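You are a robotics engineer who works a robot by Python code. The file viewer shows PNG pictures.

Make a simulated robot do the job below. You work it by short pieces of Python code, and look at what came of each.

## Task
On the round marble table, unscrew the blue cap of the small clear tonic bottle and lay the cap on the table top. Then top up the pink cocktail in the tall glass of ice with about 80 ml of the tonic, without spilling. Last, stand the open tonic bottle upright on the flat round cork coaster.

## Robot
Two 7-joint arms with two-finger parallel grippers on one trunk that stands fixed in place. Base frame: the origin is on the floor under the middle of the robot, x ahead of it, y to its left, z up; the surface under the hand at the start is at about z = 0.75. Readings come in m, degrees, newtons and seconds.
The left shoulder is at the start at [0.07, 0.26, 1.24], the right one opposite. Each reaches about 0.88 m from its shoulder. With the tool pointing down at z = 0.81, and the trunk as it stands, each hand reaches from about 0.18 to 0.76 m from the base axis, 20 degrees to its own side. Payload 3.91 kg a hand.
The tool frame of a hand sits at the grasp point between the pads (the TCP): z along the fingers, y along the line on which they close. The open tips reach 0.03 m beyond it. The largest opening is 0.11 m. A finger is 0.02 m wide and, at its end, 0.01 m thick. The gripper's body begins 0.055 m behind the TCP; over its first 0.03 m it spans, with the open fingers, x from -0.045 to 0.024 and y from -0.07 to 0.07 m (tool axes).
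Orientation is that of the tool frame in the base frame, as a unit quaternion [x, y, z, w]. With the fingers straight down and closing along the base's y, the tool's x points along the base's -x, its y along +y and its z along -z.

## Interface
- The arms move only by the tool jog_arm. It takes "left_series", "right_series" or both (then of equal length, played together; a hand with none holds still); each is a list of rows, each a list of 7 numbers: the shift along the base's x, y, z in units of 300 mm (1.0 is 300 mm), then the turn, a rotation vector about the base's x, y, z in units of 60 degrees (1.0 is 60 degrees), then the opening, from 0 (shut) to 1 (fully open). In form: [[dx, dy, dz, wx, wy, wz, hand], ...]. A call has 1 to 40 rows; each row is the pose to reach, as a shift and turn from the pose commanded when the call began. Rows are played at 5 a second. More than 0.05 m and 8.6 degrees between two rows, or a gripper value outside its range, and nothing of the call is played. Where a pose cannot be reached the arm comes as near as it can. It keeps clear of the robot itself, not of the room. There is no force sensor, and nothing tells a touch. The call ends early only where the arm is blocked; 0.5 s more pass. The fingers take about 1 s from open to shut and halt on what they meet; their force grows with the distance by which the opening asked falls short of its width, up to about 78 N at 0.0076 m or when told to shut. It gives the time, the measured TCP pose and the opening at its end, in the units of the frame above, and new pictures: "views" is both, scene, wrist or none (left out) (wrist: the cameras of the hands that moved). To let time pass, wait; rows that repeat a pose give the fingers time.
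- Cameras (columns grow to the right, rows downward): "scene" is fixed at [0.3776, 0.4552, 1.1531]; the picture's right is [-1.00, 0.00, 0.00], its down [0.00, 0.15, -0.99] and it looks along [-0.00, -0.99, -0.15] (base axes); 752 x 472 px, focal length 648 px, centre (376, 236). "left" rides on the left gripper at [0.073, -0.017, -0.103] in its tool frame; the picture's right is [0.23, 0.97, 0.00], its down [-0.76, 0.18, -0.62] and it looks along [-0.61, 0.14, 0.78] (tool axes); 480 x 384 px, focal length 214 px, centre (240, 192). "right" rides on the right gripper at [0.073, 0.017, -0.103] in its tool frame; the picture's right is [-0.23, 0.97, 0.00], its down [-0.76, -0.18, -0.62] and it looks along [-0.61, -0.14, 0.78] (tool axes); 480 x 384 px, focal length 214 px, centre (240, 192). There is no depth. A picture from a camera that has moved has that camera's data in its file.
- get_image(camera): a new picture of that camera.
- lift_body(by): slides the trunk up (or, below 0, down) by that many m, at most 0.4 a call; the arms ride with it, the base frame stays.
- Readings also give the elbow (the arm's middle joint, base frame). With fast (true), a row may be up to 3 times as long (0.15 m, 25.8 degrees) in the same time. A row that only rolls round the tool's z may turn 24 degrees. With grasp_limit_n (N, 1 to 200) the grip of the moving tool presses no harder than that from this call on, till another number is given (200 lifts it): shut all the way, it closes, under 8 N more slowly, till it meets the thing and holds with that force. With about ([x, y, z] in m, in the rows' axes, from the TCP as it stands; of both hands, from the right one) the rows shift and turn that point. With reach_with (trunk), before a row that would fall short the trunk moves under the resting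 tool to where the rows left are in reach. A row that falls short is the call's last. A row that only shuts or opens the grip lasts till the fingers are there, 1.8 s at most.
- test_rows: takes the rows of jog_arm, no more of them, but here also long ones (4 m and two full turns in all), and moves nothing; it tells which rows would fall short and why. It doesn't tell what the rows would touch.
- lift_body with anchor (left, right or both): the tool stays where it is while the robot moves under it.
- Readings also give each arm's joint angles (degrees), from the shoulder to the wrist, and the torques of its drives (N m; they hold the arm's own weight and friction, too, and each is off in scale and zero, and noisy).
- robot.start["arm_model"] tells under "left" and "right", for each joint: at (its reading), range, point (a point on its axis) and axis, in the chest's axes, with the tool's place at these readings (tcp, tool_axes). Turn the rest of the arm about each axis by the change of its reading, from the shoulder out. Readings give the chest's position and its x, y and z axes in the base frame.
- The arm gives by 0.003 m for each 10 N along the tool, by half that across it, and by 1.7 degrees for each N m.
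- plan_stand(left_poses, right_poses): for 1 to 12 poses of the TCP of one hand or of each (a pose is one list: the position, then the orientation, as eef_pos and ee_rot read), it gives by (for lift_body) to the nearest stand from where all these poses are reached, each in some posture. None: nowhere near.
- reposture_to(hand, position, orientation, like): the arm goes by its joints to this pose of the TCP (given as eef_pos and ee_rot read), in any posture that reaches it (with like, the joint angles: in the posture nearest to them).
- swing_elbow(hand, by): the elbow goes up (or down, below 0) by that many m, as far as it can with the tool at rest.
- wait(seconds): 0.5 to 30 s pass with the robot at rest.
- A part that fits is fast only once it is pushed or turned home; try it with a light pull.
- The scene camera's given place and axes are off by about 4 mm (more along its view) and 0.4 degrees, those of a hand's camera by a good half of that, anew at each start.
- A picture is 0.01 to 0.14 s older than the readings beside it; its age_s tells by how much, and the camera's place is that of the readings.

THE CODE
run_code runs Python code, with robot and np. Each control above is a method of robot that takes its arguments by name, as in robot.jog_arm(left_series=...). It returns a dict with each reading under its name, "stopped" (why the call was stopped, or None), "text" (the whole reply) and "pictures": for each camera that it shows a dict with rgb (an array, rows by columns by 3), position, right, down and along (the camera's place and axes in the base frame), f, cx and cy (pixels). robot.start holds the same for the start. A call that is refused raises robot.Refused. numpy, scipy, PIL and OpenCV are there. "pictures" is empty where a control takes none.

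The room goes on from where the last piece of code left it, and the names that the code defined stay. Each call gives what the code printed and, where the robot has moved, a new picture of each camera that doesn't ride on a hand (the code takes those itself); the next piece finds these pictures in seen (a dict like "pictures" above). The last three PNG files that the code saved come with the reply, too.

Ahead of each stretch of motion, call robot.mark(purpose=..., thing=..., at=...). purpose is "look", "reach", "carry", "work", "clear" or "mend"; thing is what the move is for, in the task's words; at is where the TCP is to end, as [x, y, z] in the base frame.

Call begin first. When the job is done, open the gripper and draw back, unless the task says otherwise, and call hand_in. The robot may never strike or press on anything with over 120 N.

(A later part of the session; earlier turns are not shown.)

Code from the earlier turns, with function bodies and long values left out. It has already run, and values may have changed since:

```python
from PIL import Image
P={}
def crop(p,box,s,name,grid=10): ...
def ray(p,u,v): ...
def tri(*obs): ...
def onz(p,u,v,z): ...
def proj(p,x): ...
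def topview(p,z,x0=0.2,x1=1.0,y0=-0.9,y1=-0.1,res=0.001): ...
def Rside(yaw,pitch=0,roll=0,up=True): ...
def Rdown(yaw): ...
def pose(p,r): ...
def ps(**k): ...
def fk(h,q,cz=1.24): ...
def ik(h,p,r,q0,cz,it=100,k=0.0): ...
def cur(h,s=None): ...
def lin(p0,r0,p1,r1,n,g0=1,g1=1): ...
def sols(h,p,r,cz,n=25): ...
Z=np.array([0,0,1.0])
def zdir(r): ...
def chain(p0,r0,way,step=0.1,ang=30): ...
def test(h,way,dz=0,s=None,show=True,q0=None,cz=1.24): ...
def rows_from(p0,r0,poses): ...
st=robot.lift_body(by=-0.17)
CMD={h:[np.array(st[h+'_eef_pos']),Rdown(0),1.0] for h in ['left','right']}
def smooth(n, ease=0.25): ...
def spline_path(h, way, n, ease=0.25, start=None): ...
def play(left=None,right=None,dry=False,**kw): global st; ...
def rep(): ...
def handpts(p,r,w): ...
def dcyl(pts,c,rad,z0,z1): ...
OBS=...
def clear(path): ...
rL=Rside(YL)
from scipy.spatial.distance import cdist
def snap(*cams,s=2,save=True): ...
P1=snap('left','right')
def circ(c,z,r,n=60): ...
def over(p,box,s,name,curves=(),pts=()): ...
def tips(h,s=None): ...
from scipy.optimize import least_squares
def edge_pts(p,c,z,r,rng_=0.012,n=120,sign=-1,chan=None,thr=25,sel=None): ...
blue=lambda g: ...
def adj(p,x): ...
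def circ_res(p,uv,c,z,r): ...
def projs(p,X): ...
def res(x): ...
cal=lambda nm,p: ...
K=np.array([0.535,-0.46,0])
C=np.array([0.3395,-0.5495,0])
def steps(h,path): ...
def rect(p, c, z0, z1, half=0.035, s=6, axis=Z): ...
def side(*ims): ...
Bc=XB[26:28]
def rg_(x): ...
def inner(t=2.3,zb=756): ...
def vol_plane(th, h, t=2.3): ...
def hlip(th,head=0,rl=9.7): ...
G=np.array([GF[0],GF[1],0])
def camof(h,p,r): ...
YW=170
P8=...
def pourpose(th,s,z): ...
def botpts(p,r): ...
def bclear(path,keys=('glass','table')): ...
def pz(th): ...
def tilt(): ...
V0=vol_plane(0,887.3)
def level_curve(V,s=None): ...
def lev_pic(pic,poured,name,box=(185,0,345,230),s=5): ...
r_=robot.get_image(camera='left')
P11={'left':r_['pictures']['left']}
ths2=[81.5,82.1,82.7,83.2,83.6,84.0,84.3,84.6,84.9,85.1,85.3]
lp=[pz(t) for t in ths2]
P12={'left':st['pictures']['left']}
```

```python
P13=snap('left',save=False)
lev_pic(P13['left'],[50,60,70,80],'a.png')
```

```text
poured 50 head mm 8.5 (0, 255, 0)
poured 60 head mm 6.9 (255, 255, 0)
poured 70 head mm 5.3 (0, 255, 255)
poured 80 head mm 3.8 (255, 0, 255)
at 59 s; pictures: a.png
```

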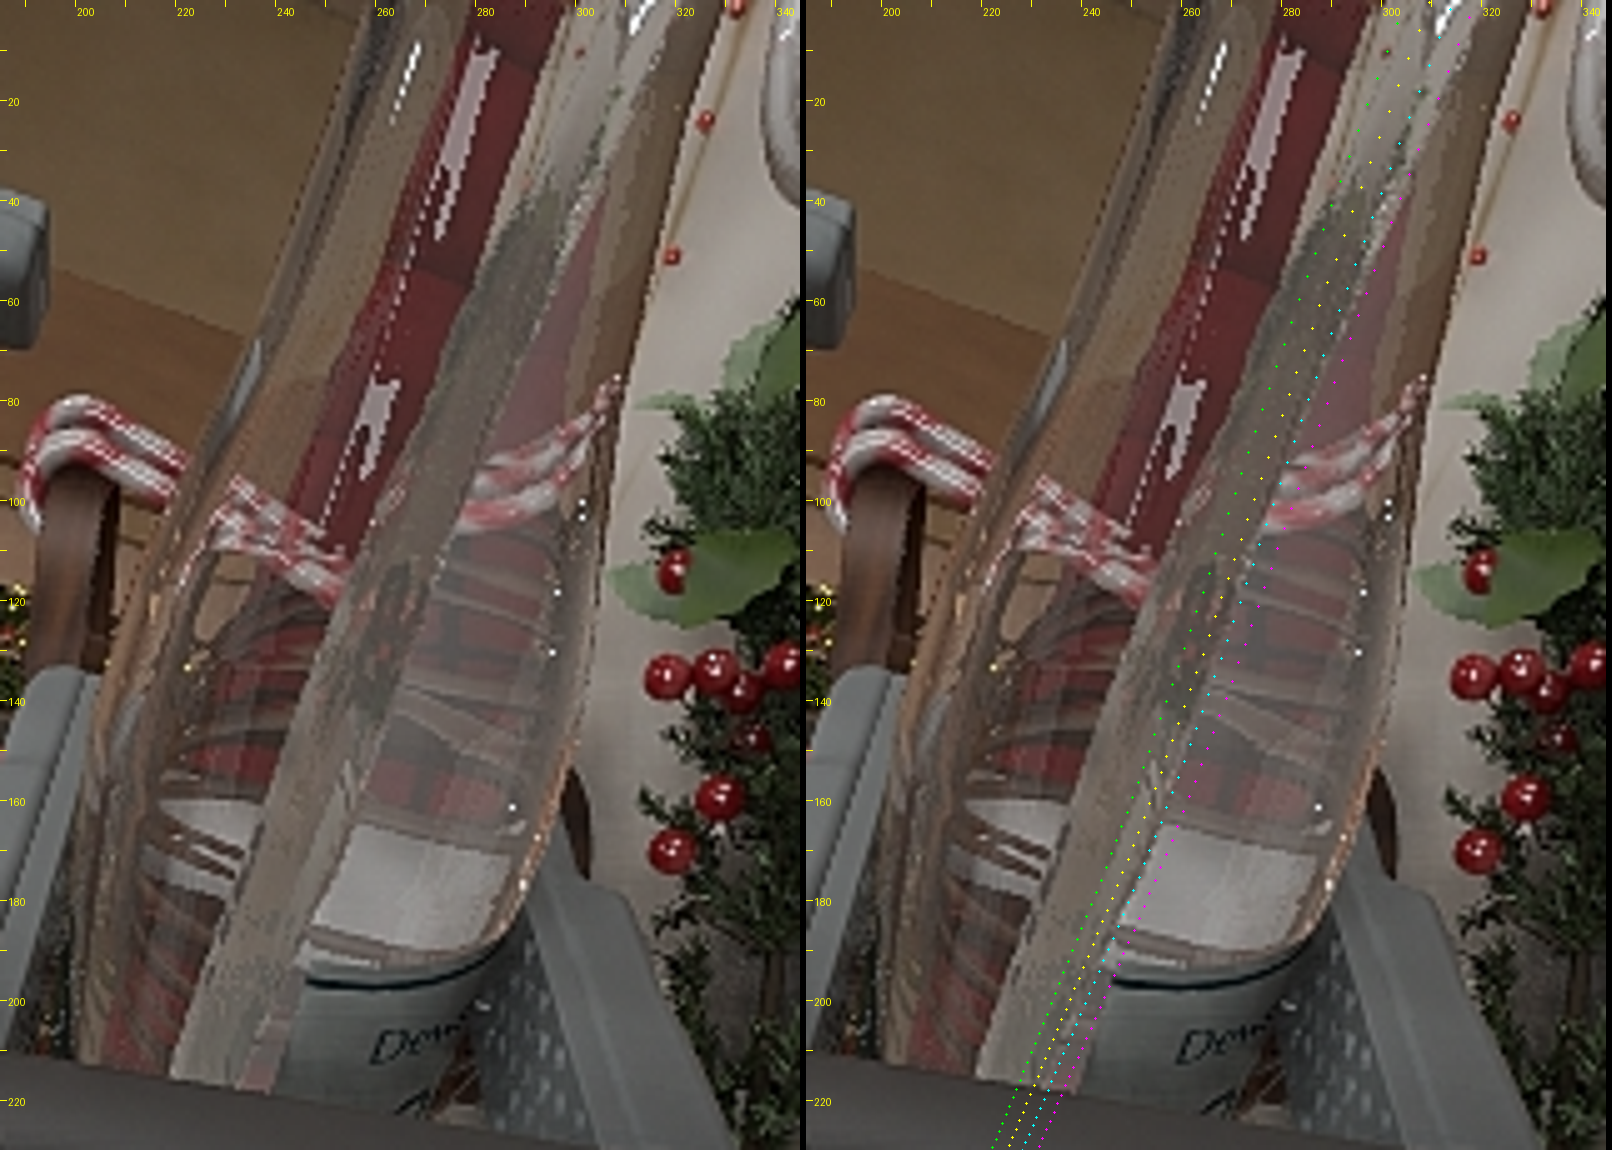

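```python
lp=[pz(t) for t in [84.5,82.5,80,77,74,71,68,66,64.5,64]]
play(lp,None); print('tilt',tilt())
P14=snap('left','right',save=False)
lev_pic(P14['left'],[70,80,90],'a.png')
crop(P14['right'],(160,110,320,250),6,'b.png')
Image.fromarray(P14['left']['rgb']).resize((960,768),Image.LANCZOS).save('left.png')
```

```text
t 63.8 stopped None chest [0.0021, 0.0002, 1.0691]
left [ 0.5263 -0.2904  0.8917] err mm [-0.4  0.7  1.3] deg [-0.19  0.05  0.16] w 0.0503 q [80.2, -14.0, -119.0, 82.0, 33.7, -44.9, -162.4] tau [19.99, -1.28, 8.12, 2.08, 2.39, 0.6, -0.24]
right [ 0.5337 -0.4033  0.9985] err mm [ 1.7 -1.3 -1.5] deg [ 0.03  0.34 -0.1 ] w 0.0543 q [-41.0, 143.4, 38.5, 91.6, -71.9, 37.0, -36.5] tau [17.66, 6.66, 5.99, -3.44, 0.07, -0.18, -0.23]
tilt 63.84045217405168
poured 70 head mm -33.2 (0, 255, 0)
poured 80 head mm -36.0 (255, 255, 0)
poured 90 head mm -38.8 (0, 255, 255)
at 65 s; pictures: scene, a.png, b.png, left.png
```

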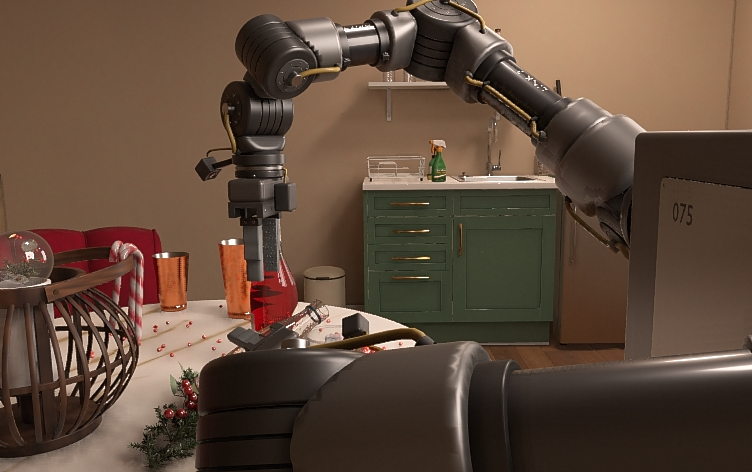

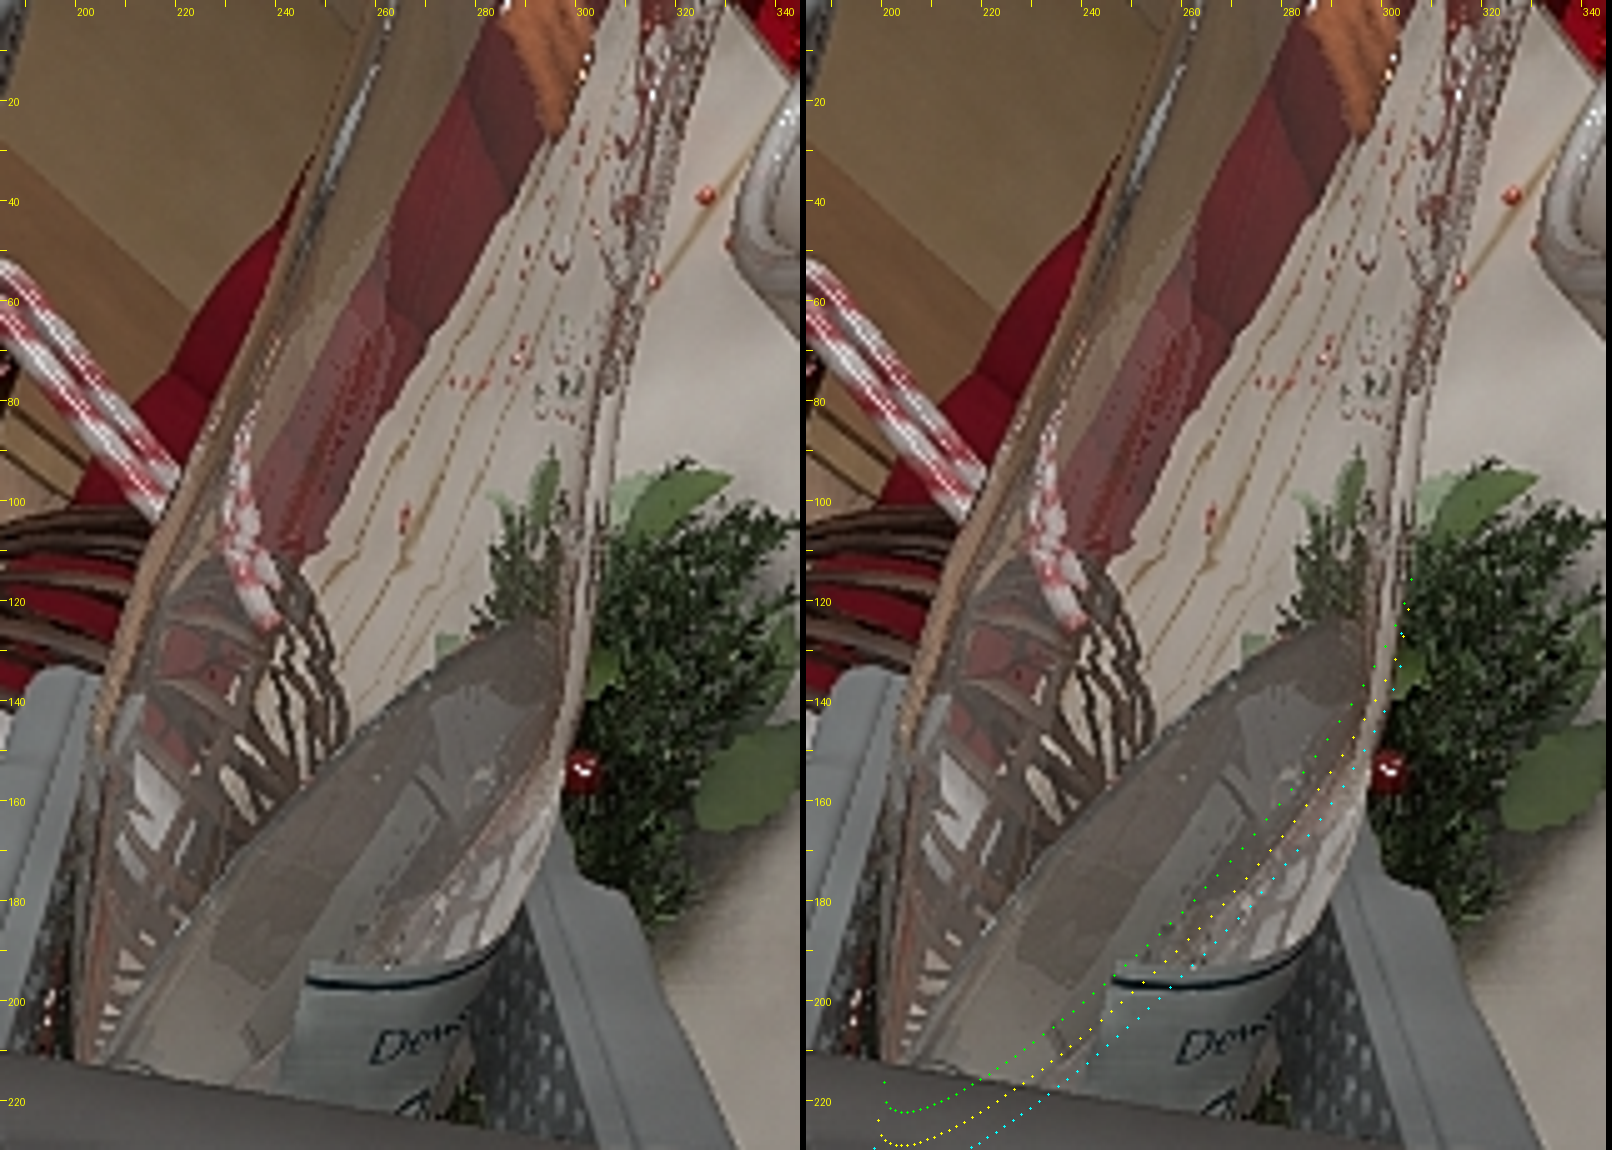

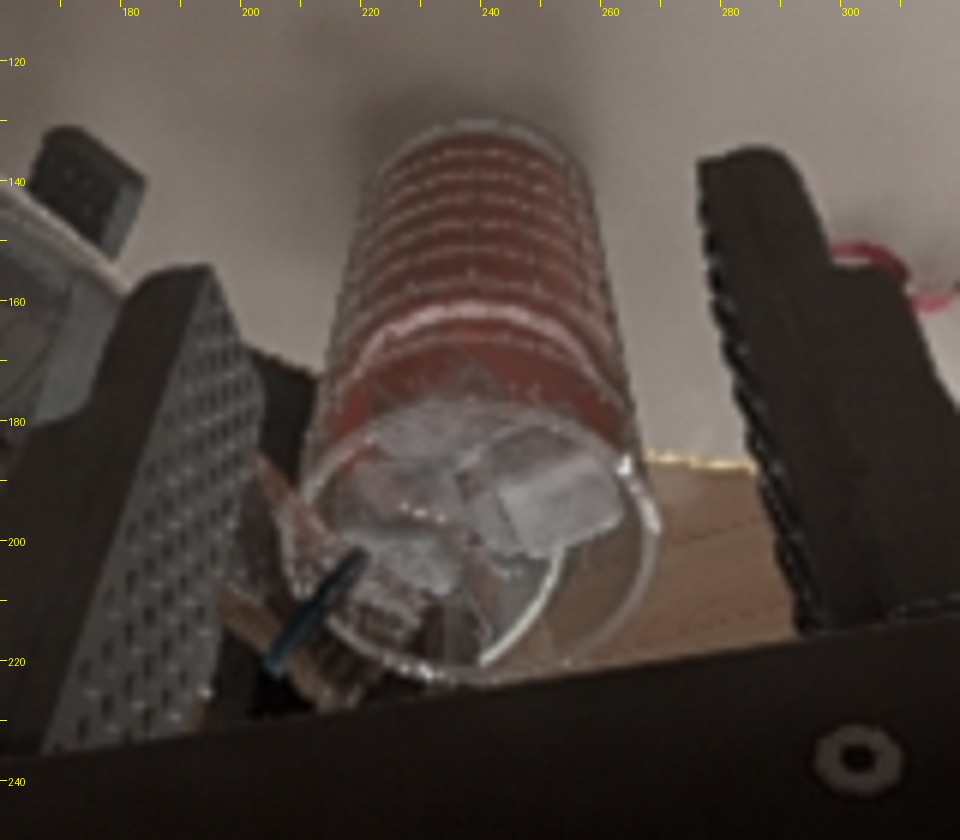

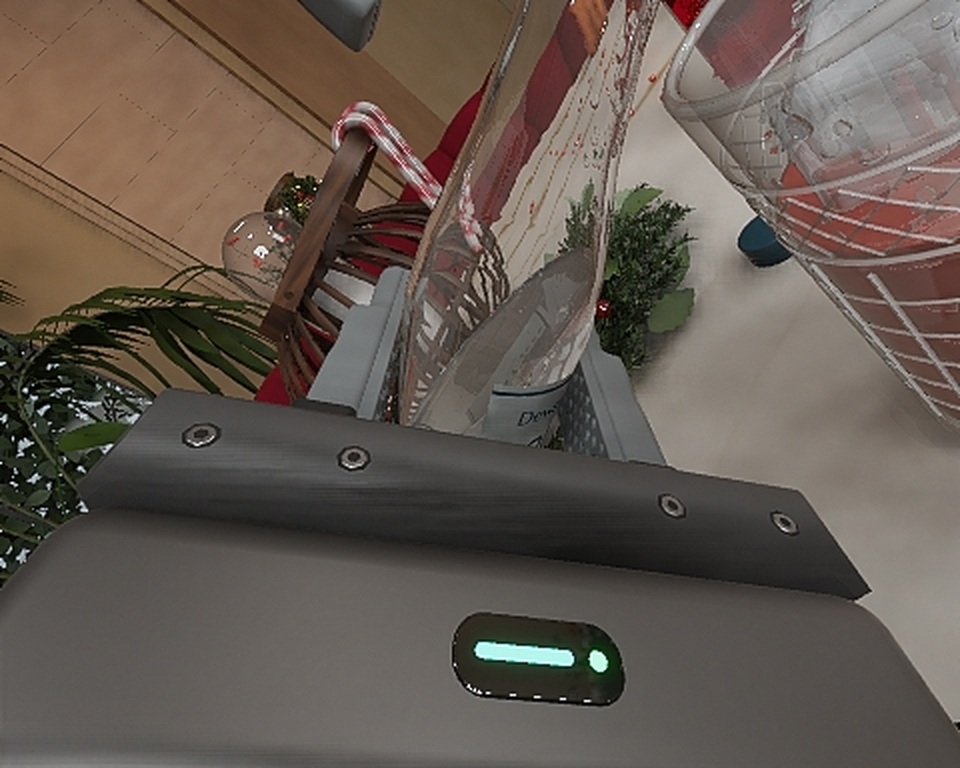

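```python
H=np.array([0.528,-0.294,0]); zH=0.847
lp=spline_path('left',[pourpose(50,0.031,0.937),pourpose(28,0.06,0.947),(H+Z*zH,rL,0.0)],18,0.3)
rp=[tuple(CMD['right'])]*6+spline_path('right',[(H+np.array([-0.0012,0,1.0]),Rdown(YW),0.5)],12,0.4)
print(steps('left',lp),bclear(lp),clear([(p,r,0.46) for p,r,g in lp])['glass'])
print('to right hand',min(cdist(np.vstack([botpts(a[0],a[1]),handpts(a[0],a[1],0.05)]),handpts(b[0],b[1],0.055)).min() for a,b in zip(lp,rp)))
t=play(lp,rp,dry=True);print(t)
if t.startswith('every'):
    robot.mark(purpose='carry',thing='open tonic bottle, upright to the other hand',at=[float(v) for v in lp[-1][0]])
    play(lp,rp); print('tilt',tilt())
    P15=snap('left','right')
```

```text
(np.float64(0.0043), np.float64(4.54)) {'glass': 0.0101, 'table': 0.0256} 0.029
to right hand 0.012876004936784214
every row is in reach
t 68.7 stopped None chest [0.0022, 0.0002, 1.0694]
left [ 0.5273 -0.294   0.8471] err mm [-0.7  0.   0.1] deg [ 0.33 -0.07 -0.01] w 0.0503 q [59.3, -11.2, -100.0, 76.9, 29.7, -31.3, -124.0] tau [19.84, -6.75, 8.04, 7.68, 2.13, 1.13, -0.25]
right [ 0.5273 -0.2937  0.9993] err mm [ 0.5  0.3 -0.7] deg [ 0.03  0.34 -0.1 ] w 0.0543 q [-50.5, 147.0, 61.5, 97.1, -81.5, 31.6, -21.7] tau [18.28, 4.06, 6.67, -3.11, 0.17, -0.14, -0.2]
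tilt 0.33410126825202946
at 69 s; pictures: scene, left.png, right.png
```

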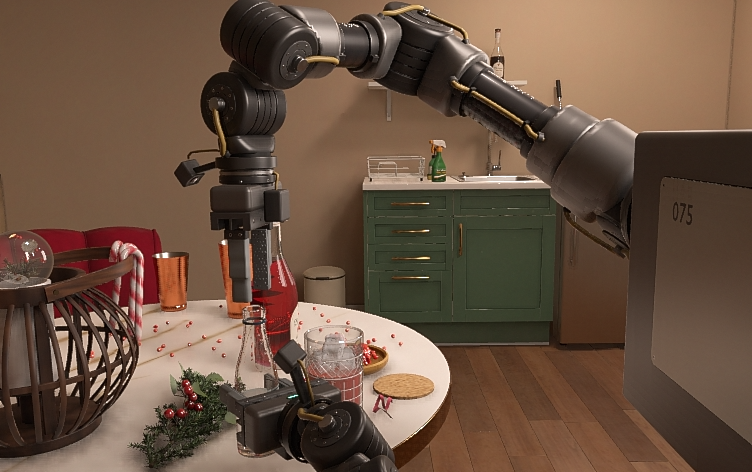

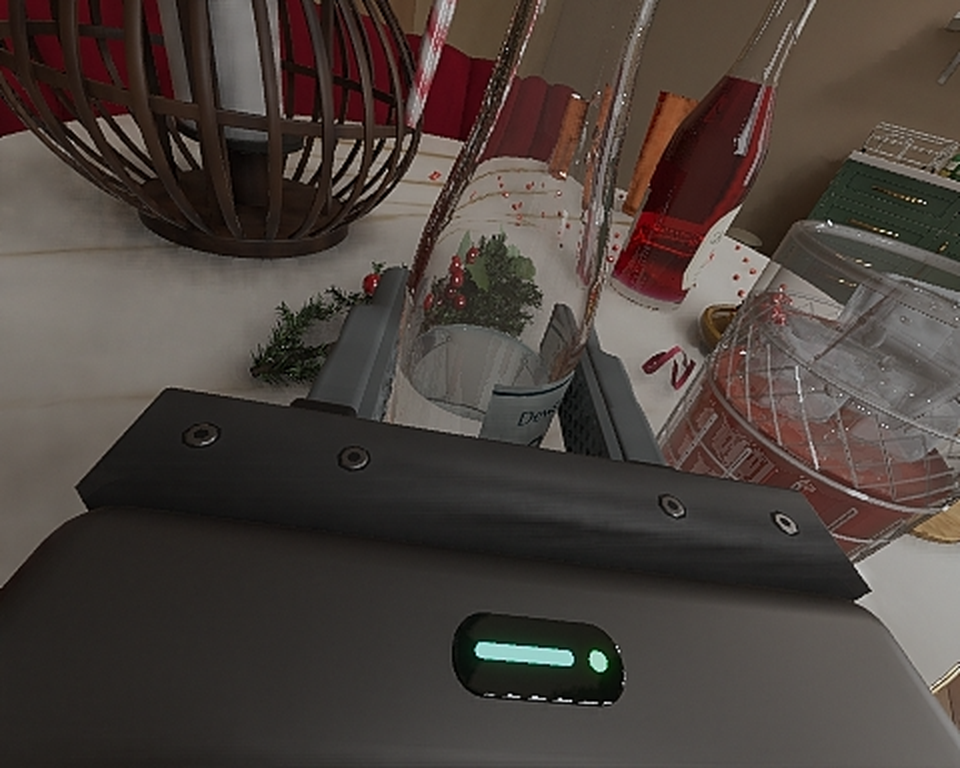

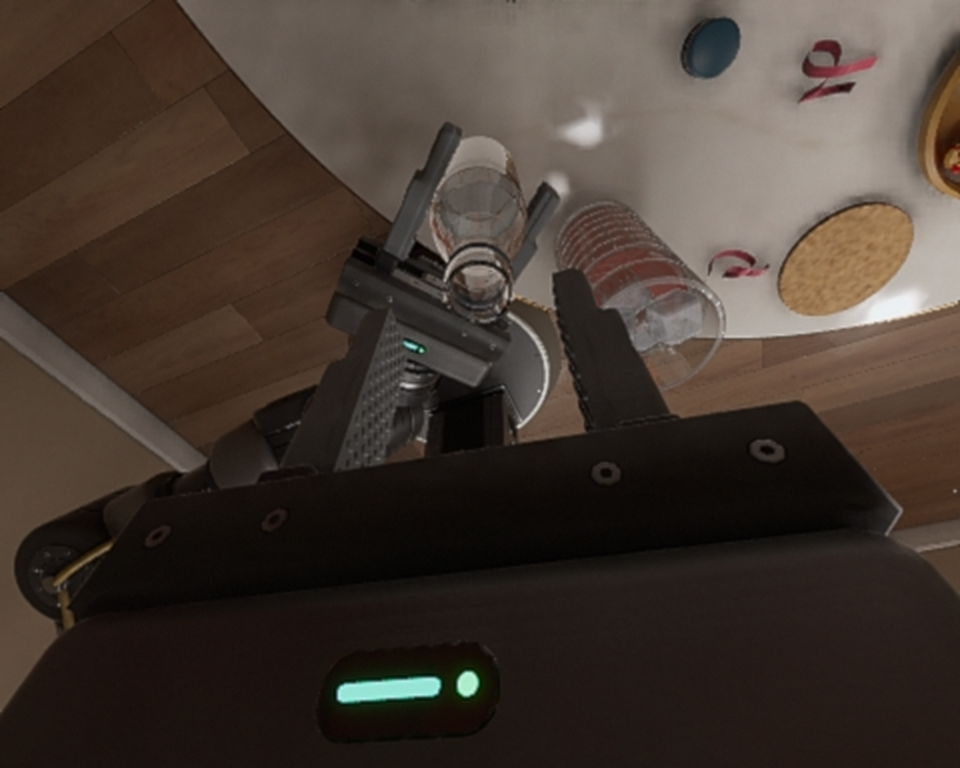

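```python
P15['scene']=seen['scene']
pl,rl=cur('left'); a=np.linspace(0,2*np.pi,50)
def bring(zb,rad): return pl+rl.apply(np.c_[np.full(50,(zb-822)/1000),rad*np.cos(a),0.001+rad*np.sin(a)])
i1=over(cal('left',P15['left']),(185,140,305,225),8,'a.png',[bring(825,0.0235)])
i2=over(cal('right',P15['right']),(190,100,300,185),8,'a.png',[bring(928,0.0124),bring(913,0.0145)],tips('right'))
side(i1,i2).save('a.png')
side(rect(cal('scene',P['scene']),G,0.79,0.925,0.05),rect(cal('scene',P15['scene']),G,0.79,0.925,0.05)).save('b.png')
over(cal('scene',P15['scene']),(210,270,310,380),8,'c.png',[bring(928,0.0124),bring(913,0.0145)],tips('right'))
for z in (822,823,824,825,826,827): print(z,round(V0-vol_plane(0,z),1))
```

```text
822 85.9
823 84.2
824 82.5
825 80.7
826 79.0
827 77.3
at 69 s; pictures: a.png, b.png, c.png
```

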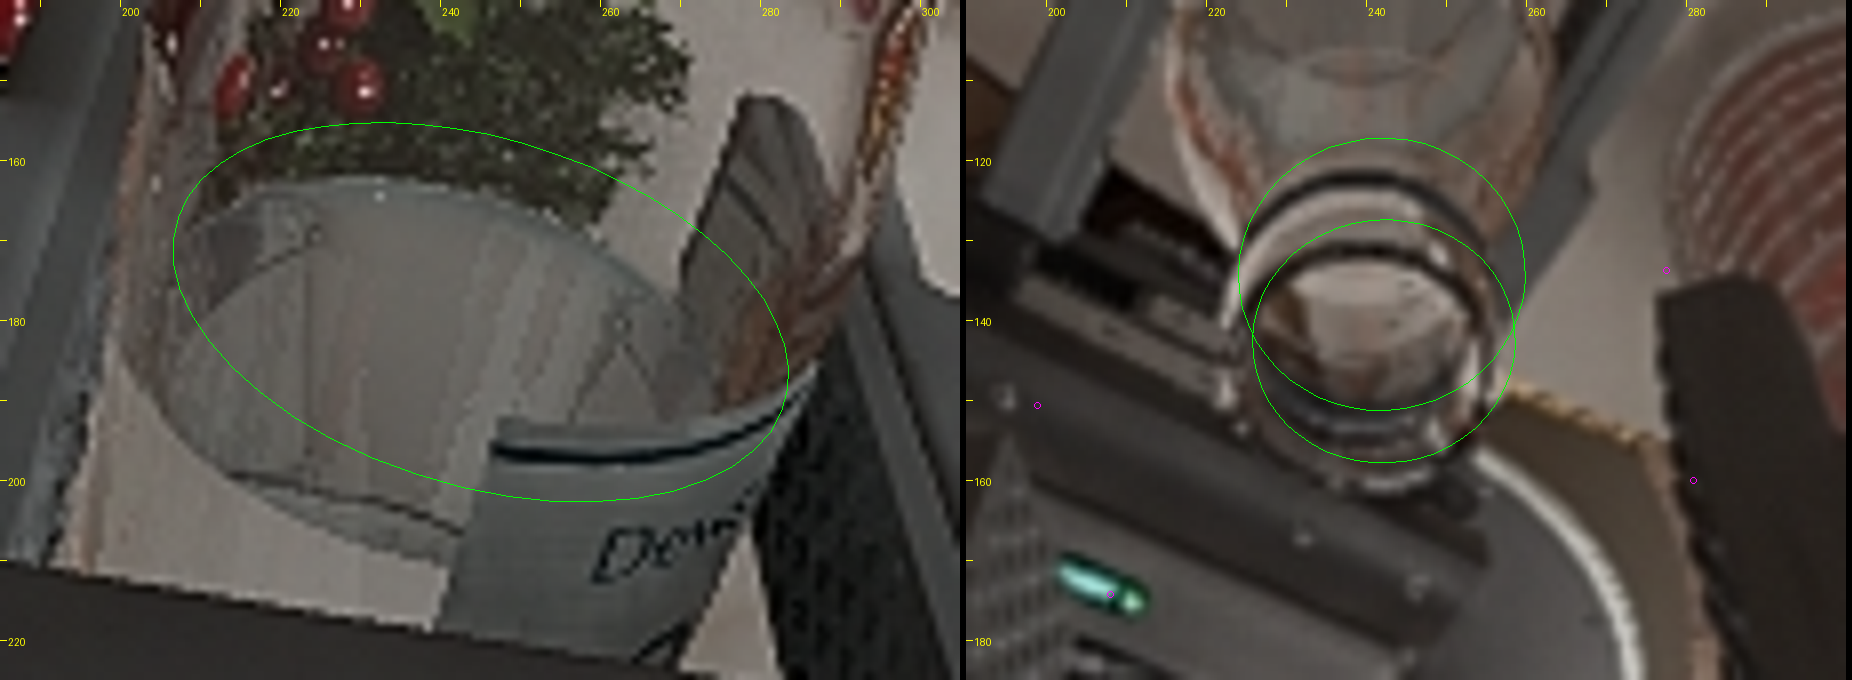

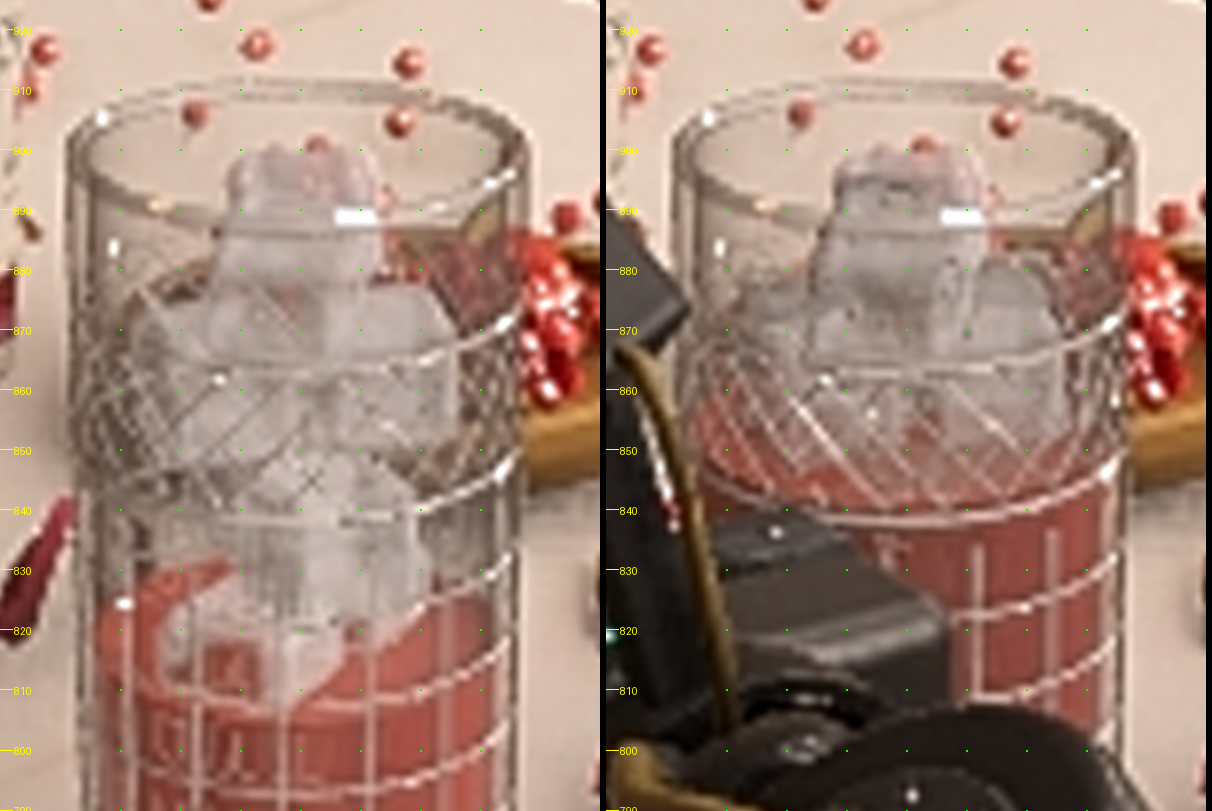

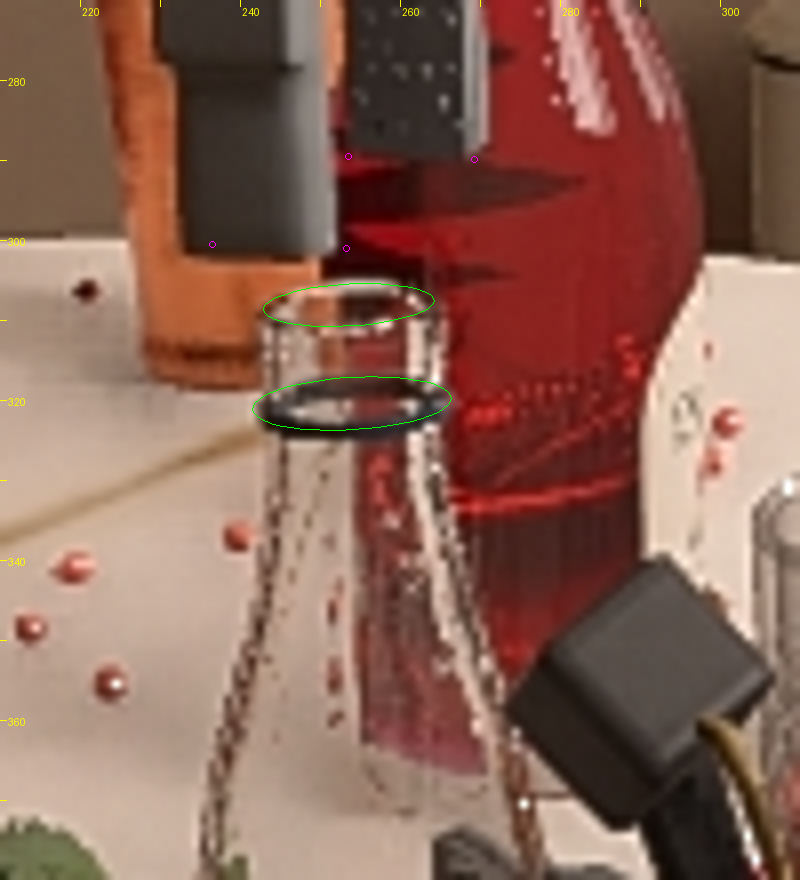

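```python
pg=np.array([0.526,-0.2943,0.953])
rp=spline_path('right',[(pg,Rdown(YW),0.45)],6,0.4)+[(pg,Rdown(YW),0.0)]
print('to left hand',min(cdist(handpts(*CMD['left'][:2],0.05),handpts(b[0],b[1],0.055)).min() for b in rp))
t=play(None,rp,dry=True);print(t)
if t.startswith('every'):
    robot.mark(purpose='reach',thing='neck of the tonic bottle',at=[float(v) for v in pg])
    play(None,rp,grasp_limit_n=60)
    P16=snap('left','right')
```

```text
to left hand 0.057361520105980626
every row is in reach
t 71.9 stopped None chest [-0.0003, 0.0002, 1.0702]
left [ 0.5271 -0.2944  0.8472] err mm [-0.9 -0.4  0.2] deg [ 0.11 -0.14 -0.01] w 0.0503 q [59.1, -11.3, -100.1, 76.6, 30.1, -30.9, -124.1] tau [19.07, -7.44, 8.61, 7.59, 2.27, 1.29, -0.12]
right [ 0.5268 -0.2964  0.9514] err mm [ 0.8 -2.1 -1.6] deg [-0.1   0.12 -0.1 ] w 0.0258 q [-52.9, 146.2, 56.8, 101.6, -73.6, 27.5, -17.2] tau [18.69, 3.32, 6.85, -2.73, -0.02, -0.09, -0.22]
at 72 s; pictures: scene, left.png, right.png
```

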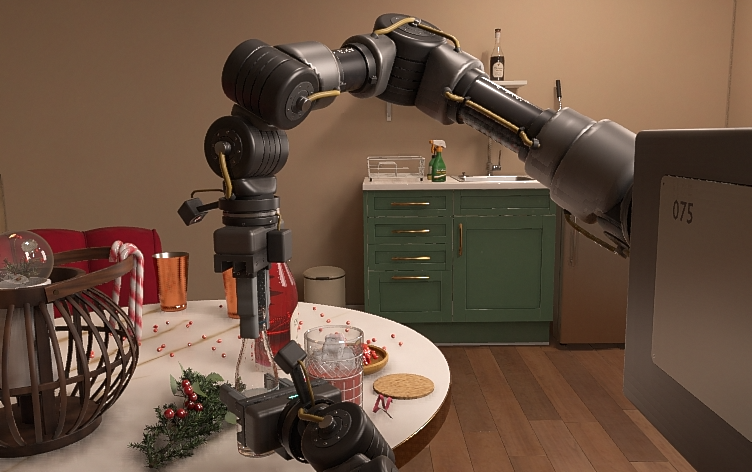

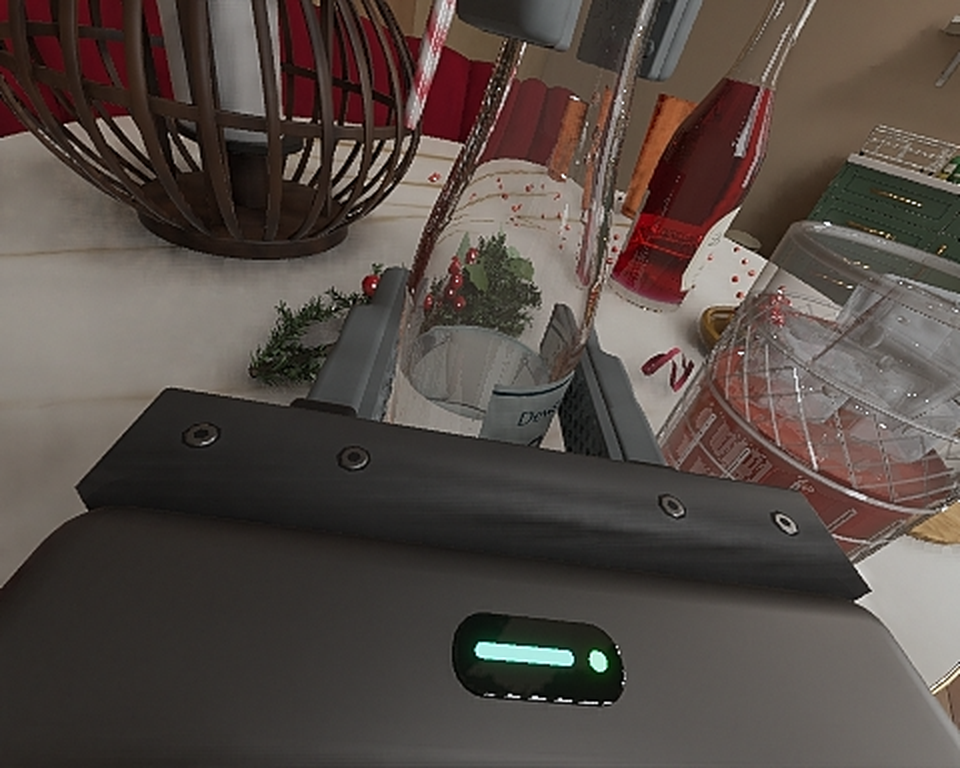

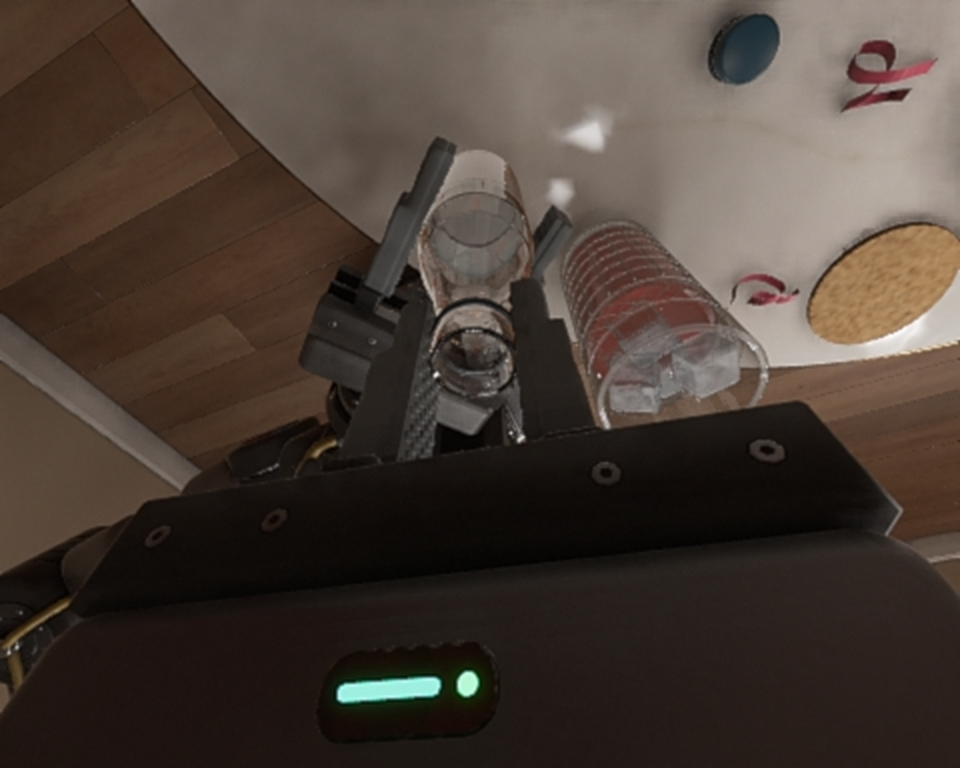

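```python
p=CMD['left'][0]; o=(p,rL,0.74)
lp=[o]+spline_path('left',[(p-0.15*zdir(rL),rL,0.8)],9,0.35,start=o)
print(clear(lp)['glass'],steps('left',lp))
t=play(lp,None,dry=True);print(t)
if t.startswith('every'):
    robot.mark(purpose='clear',thing='tonic bottle',at=[float(v) for v in lp[-1][0]])
    play(lp,None)
    P17=snap('left','right')
```

```text
0.021 (np.float64(0.0222), np.float64(0.0))
every row is in reach
t 75.1 stopped None chest [0.0001, -0.0003, 1.0697]
left [ 0.4363 -0.1768  0.8475] err mm [ 0.6 -1.   0.5] deg [-0.18  0.18  0.07] w 0.0884 q [54.2, 4.0, -107.8, 110.3, 51.3, -40.4, -148.0] tau [14.95, -3.28, 6.66, 7.86, 0.76, 1.26, -0.13]
right [ 0.5258 -0.2959  0.9524] err mm [-0.2 -1.6 -0.6] deg [ 0.01  0.11 -0.1 ] w 0.0258 q [-52.9, 146.2, 56.8, 101.6, -73.5, 27.5, -17.1] tau [19.63, 3.88, 7.6, -3.0, 0.05, -0.17, -0.18]
at 75 s; pictures: scene, left.png, right.png
```

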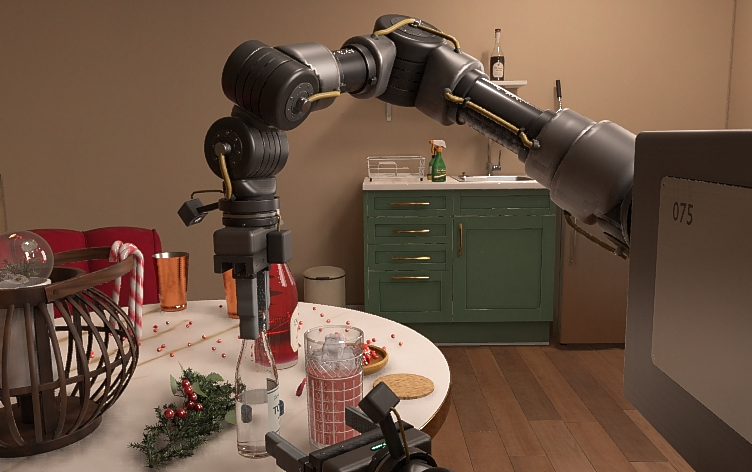

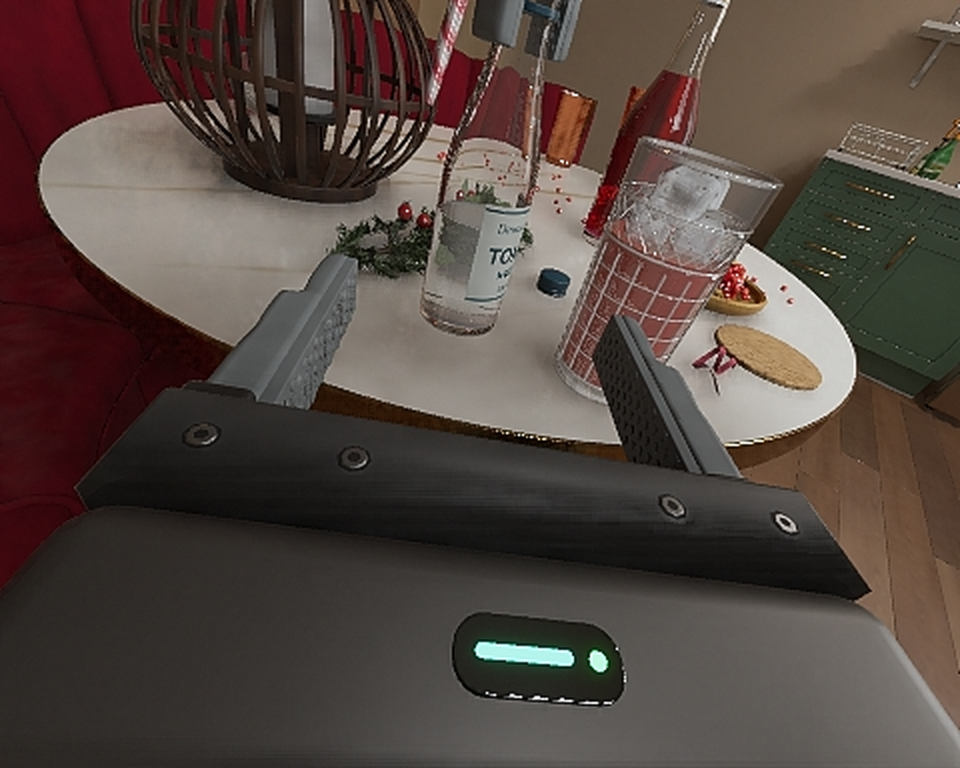

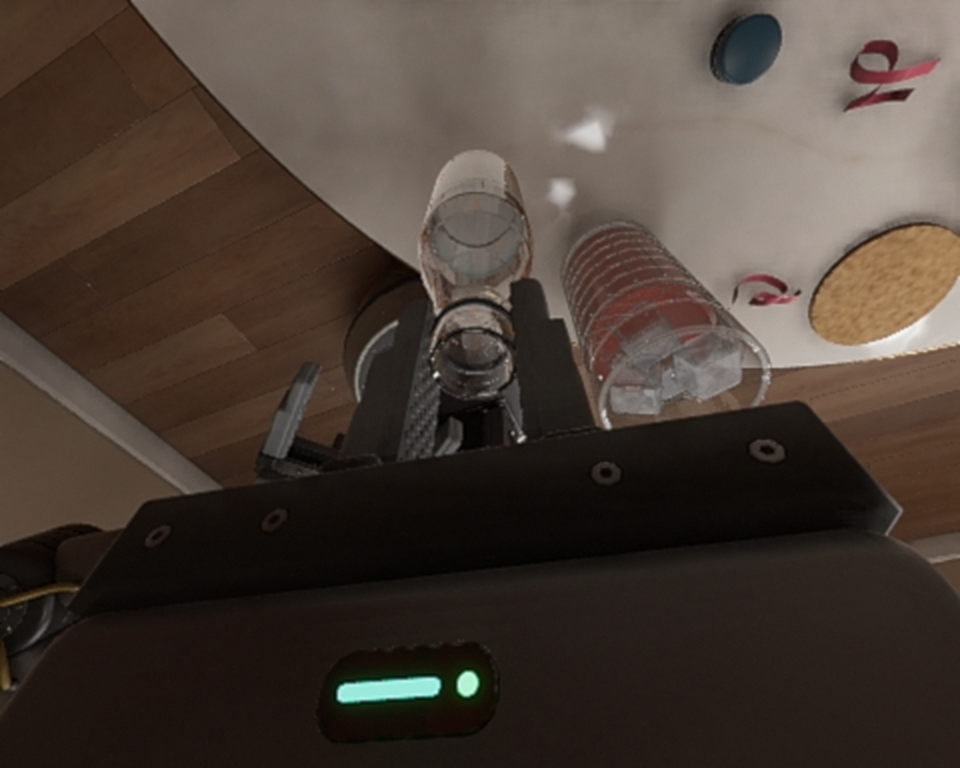

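```python
P17['scene']=seen['scene']
Bh=np.array([0.5265,-0.2955])
side(rect(cal('scene',P['scene']),Bc,0.74,0.94),rect(cal('scene',P17['scene']),Bh,0.765,0.965),rect(cal('left',P17['left']),Bh,0.765,0.965),rect(cal('scene',P17['scene']),G,0.735,0.935,0.045)).save('a.png')
for nm,PP in (('right',P8),('right',P15),('right',P17),('right',P1)):
    for q in (PP[nm],cal(nm,PP[nm])):
        uv=edge_pts(q,C,0.755,0.05,n=40,sign=1,chan=blue,thr=8)
        so=least_squares(lambda x:circ_res(q,uv,x[:2],0.754,x[2]),[0.339,-0.549,0.05],loss='soft_l1',x_scale=0.001); print(len(uv),so.x)
C=np.array([0.339,-0.549,0])
way=[(np.array([0.531,-0.365,0.966]),Rdown(168),0),(np.array([0.497,-0.445,0.972]),Rdown(165),0),(np.array([0.41,-0.513,0.972]),Rdown(160),0),(C+np.array([0.008,0.004,0.96]),Rdown(156),0),(C+Z*0.941,Rdown(155),0)]
rp=spline_path('right',way,24,0.25); rp+=[(C+Z*z,Rdown(155),0) for z in (0.937,0.9335,0.931,0.9297)]
def hang(p):
    a=np.linspace(0,6.28,20); return np.vstack([np.c_[p[0]+0.026*np.cos(a),p[1]+0.026*np.sin(a),np.full(20,p[2]-d)] for d in (0.1753,0.14,0.09)])
O2=dict(glass=OBS['glass'],cap=(K,0.016,0.75,0.767),sprig=OBS['sprig'],bowl=([0.435,-0.657],0.072,0.75,0.80),rib1=([0.495,-0.532],0.03,0.75,0.775),rib2=([0.375,-0.462],0.03,0.75,0.775))
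print({k:round(float(min(dcyl(hang(p),*o) for p,r,g in rp)),3) for k,o in O2.items()},steps('right',rp),clear([(p,r,0.25) for p,r,g in rp]))
print(play(None,rp,dry=True))
```

```text
40 [ 0.3383 -0.5476  0.0513]
40 [ 0.3384 -0.5473  0.0512]
40 [ 0.3388 -0.5479  0.0511]
40 [ 0.3391 -0.5476  0.0511]
31 [ 0.3382 -0.5468  0.051 ]
31 [ 0.3383 -0.5464  0.0508]
40 [ 0.3391 -0.5485  0.0505]
40 [ 0.3397 -0.5494  0.0505]
{'glass': 0.029, 'cap': 0.029, 'sprig': 0.047, 'bowl': 0.041, 'rib1': 0.023, 'rib2': 0.022} (np.float64(0.0205), np.float64(1.06)) {'bottle': np.float64(0.034), 'glass': np.float64(0.048), 'red': np.float64(0.064), 'table': np.float64(0.15), 'lantern': np.float64(0.08), 'neck': np.float64(-0.005), 'sprig': np.float64(0.159)}
every row is in reach
at 75 s; pictures: scene, a.png
```

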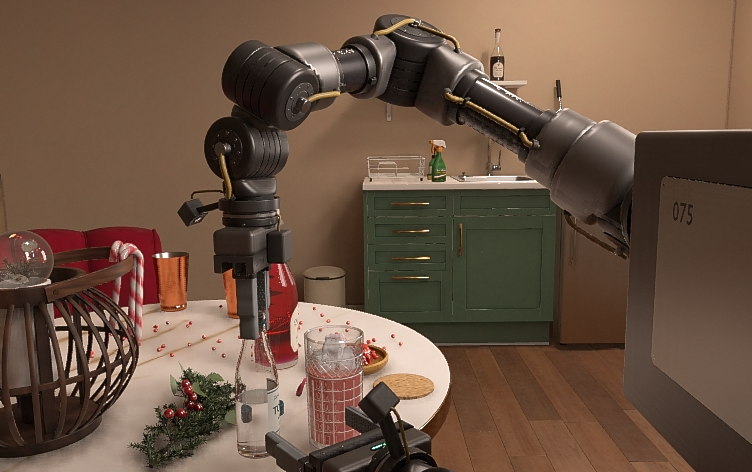

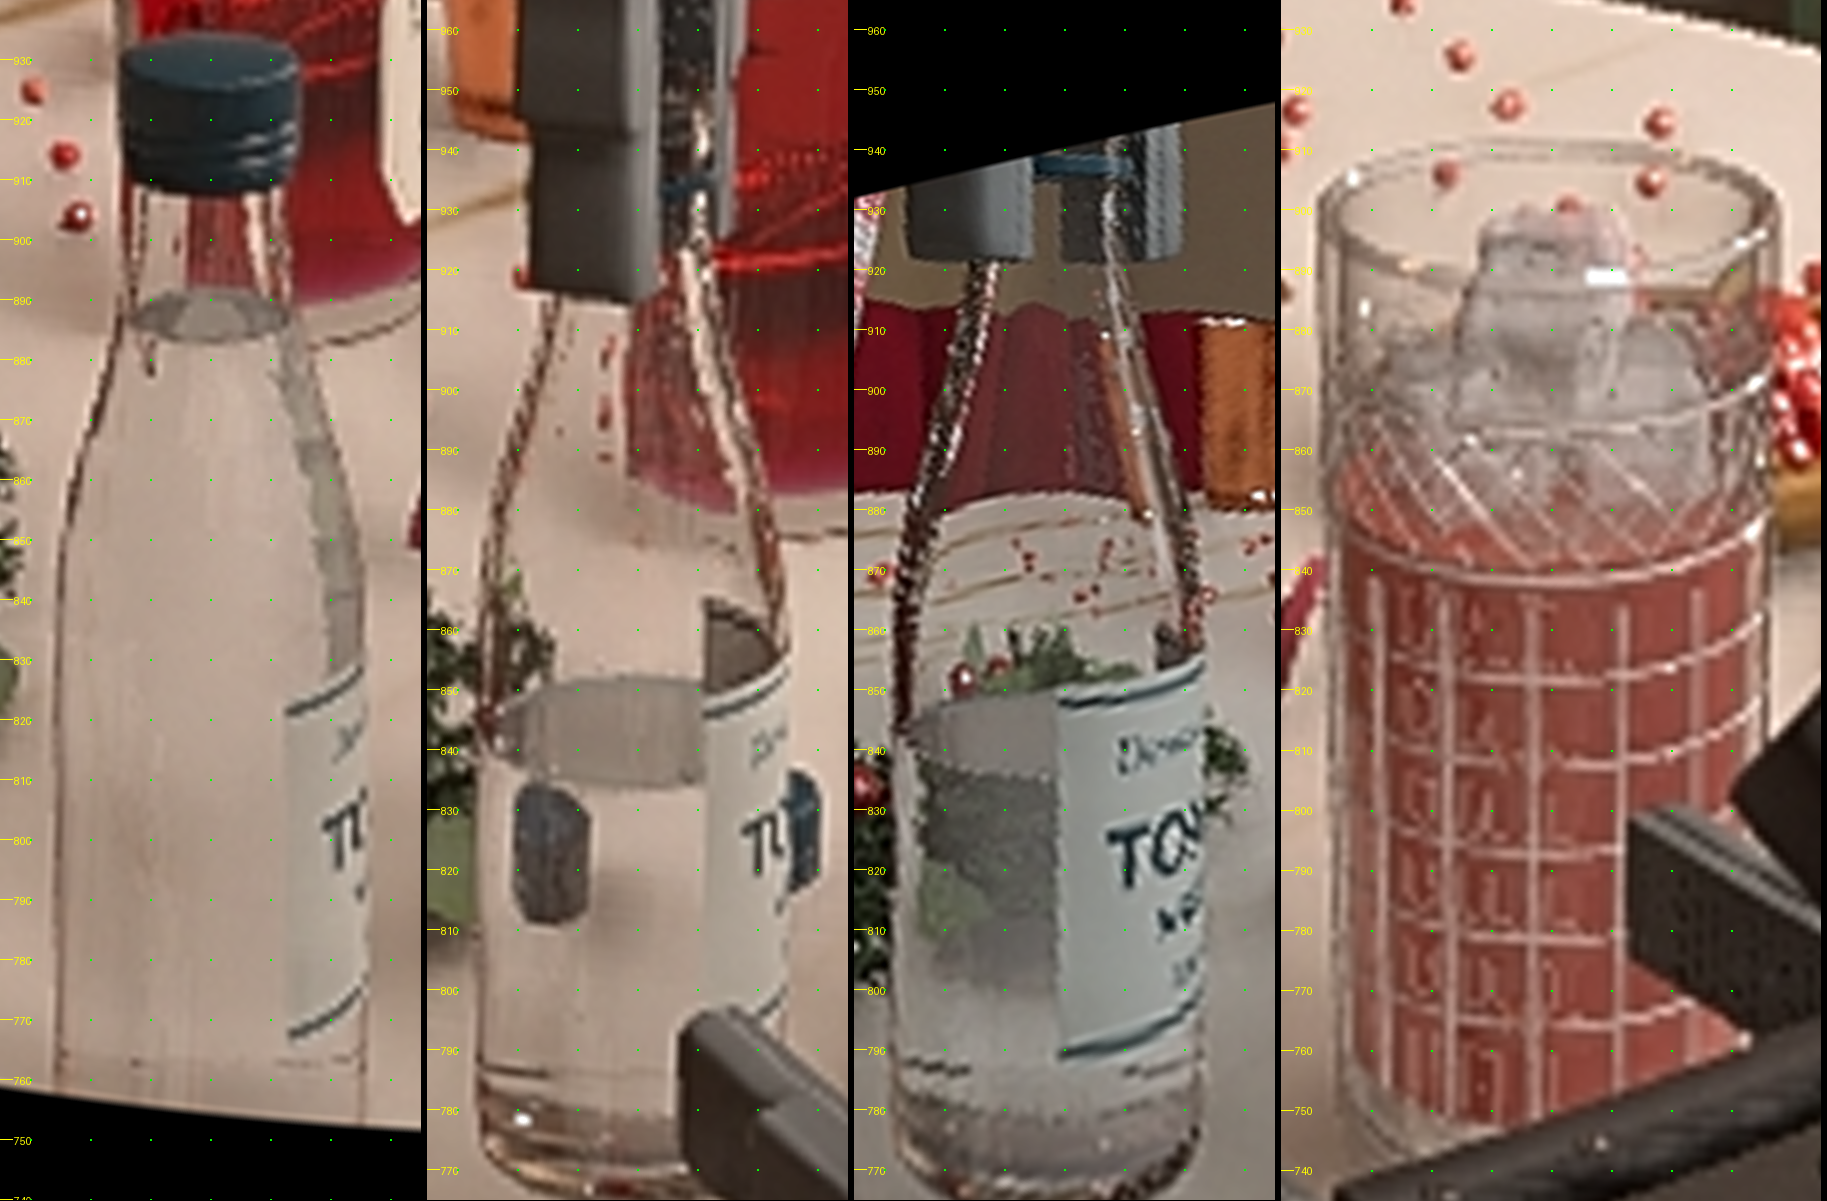

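```python
d=np.array([0,0.001,0]); rp=[(p+d*(i+1)/len(rp),r,g) for i,(p,r,g) in enumerate(rp)]
robot.mark(purpose='carry',thing='open tonic bottle onto the cork coaster',at=[float(v) for v in rp[-1][0]])
play(None,rp)
P18=snap('left','right')
```

```text
t 81.0 stopped None chest [-0.0001, 0.0016, 1.0682]
left [ 0.4342 -0.1751  0.8484] err mm [-1.5  0.7  1.4] deg [-0.11  0.14 -0.01] w 0.0884 q [54.3, 4.1, -107.7, 110.4, 51.2, -40.5, -147.9] tau [14.53, -3.59, 5.75, 7.06, 0.84, 1.21, -0.17]
right [ 0.3418 -0.5466  0.9335] err mm [2.8 1.4 3.8] deg [-0.11  0.02  0.18] w 0.0258 q [-2.8, 122.2, -5.5, 118.8, -66.3, 23.9, -32.2] tau [6.23, 14.04, 5.4, -1.49, 0.25, -0.25, -0.15]
at 81 s; pictures: scene, left.png, right.png
```

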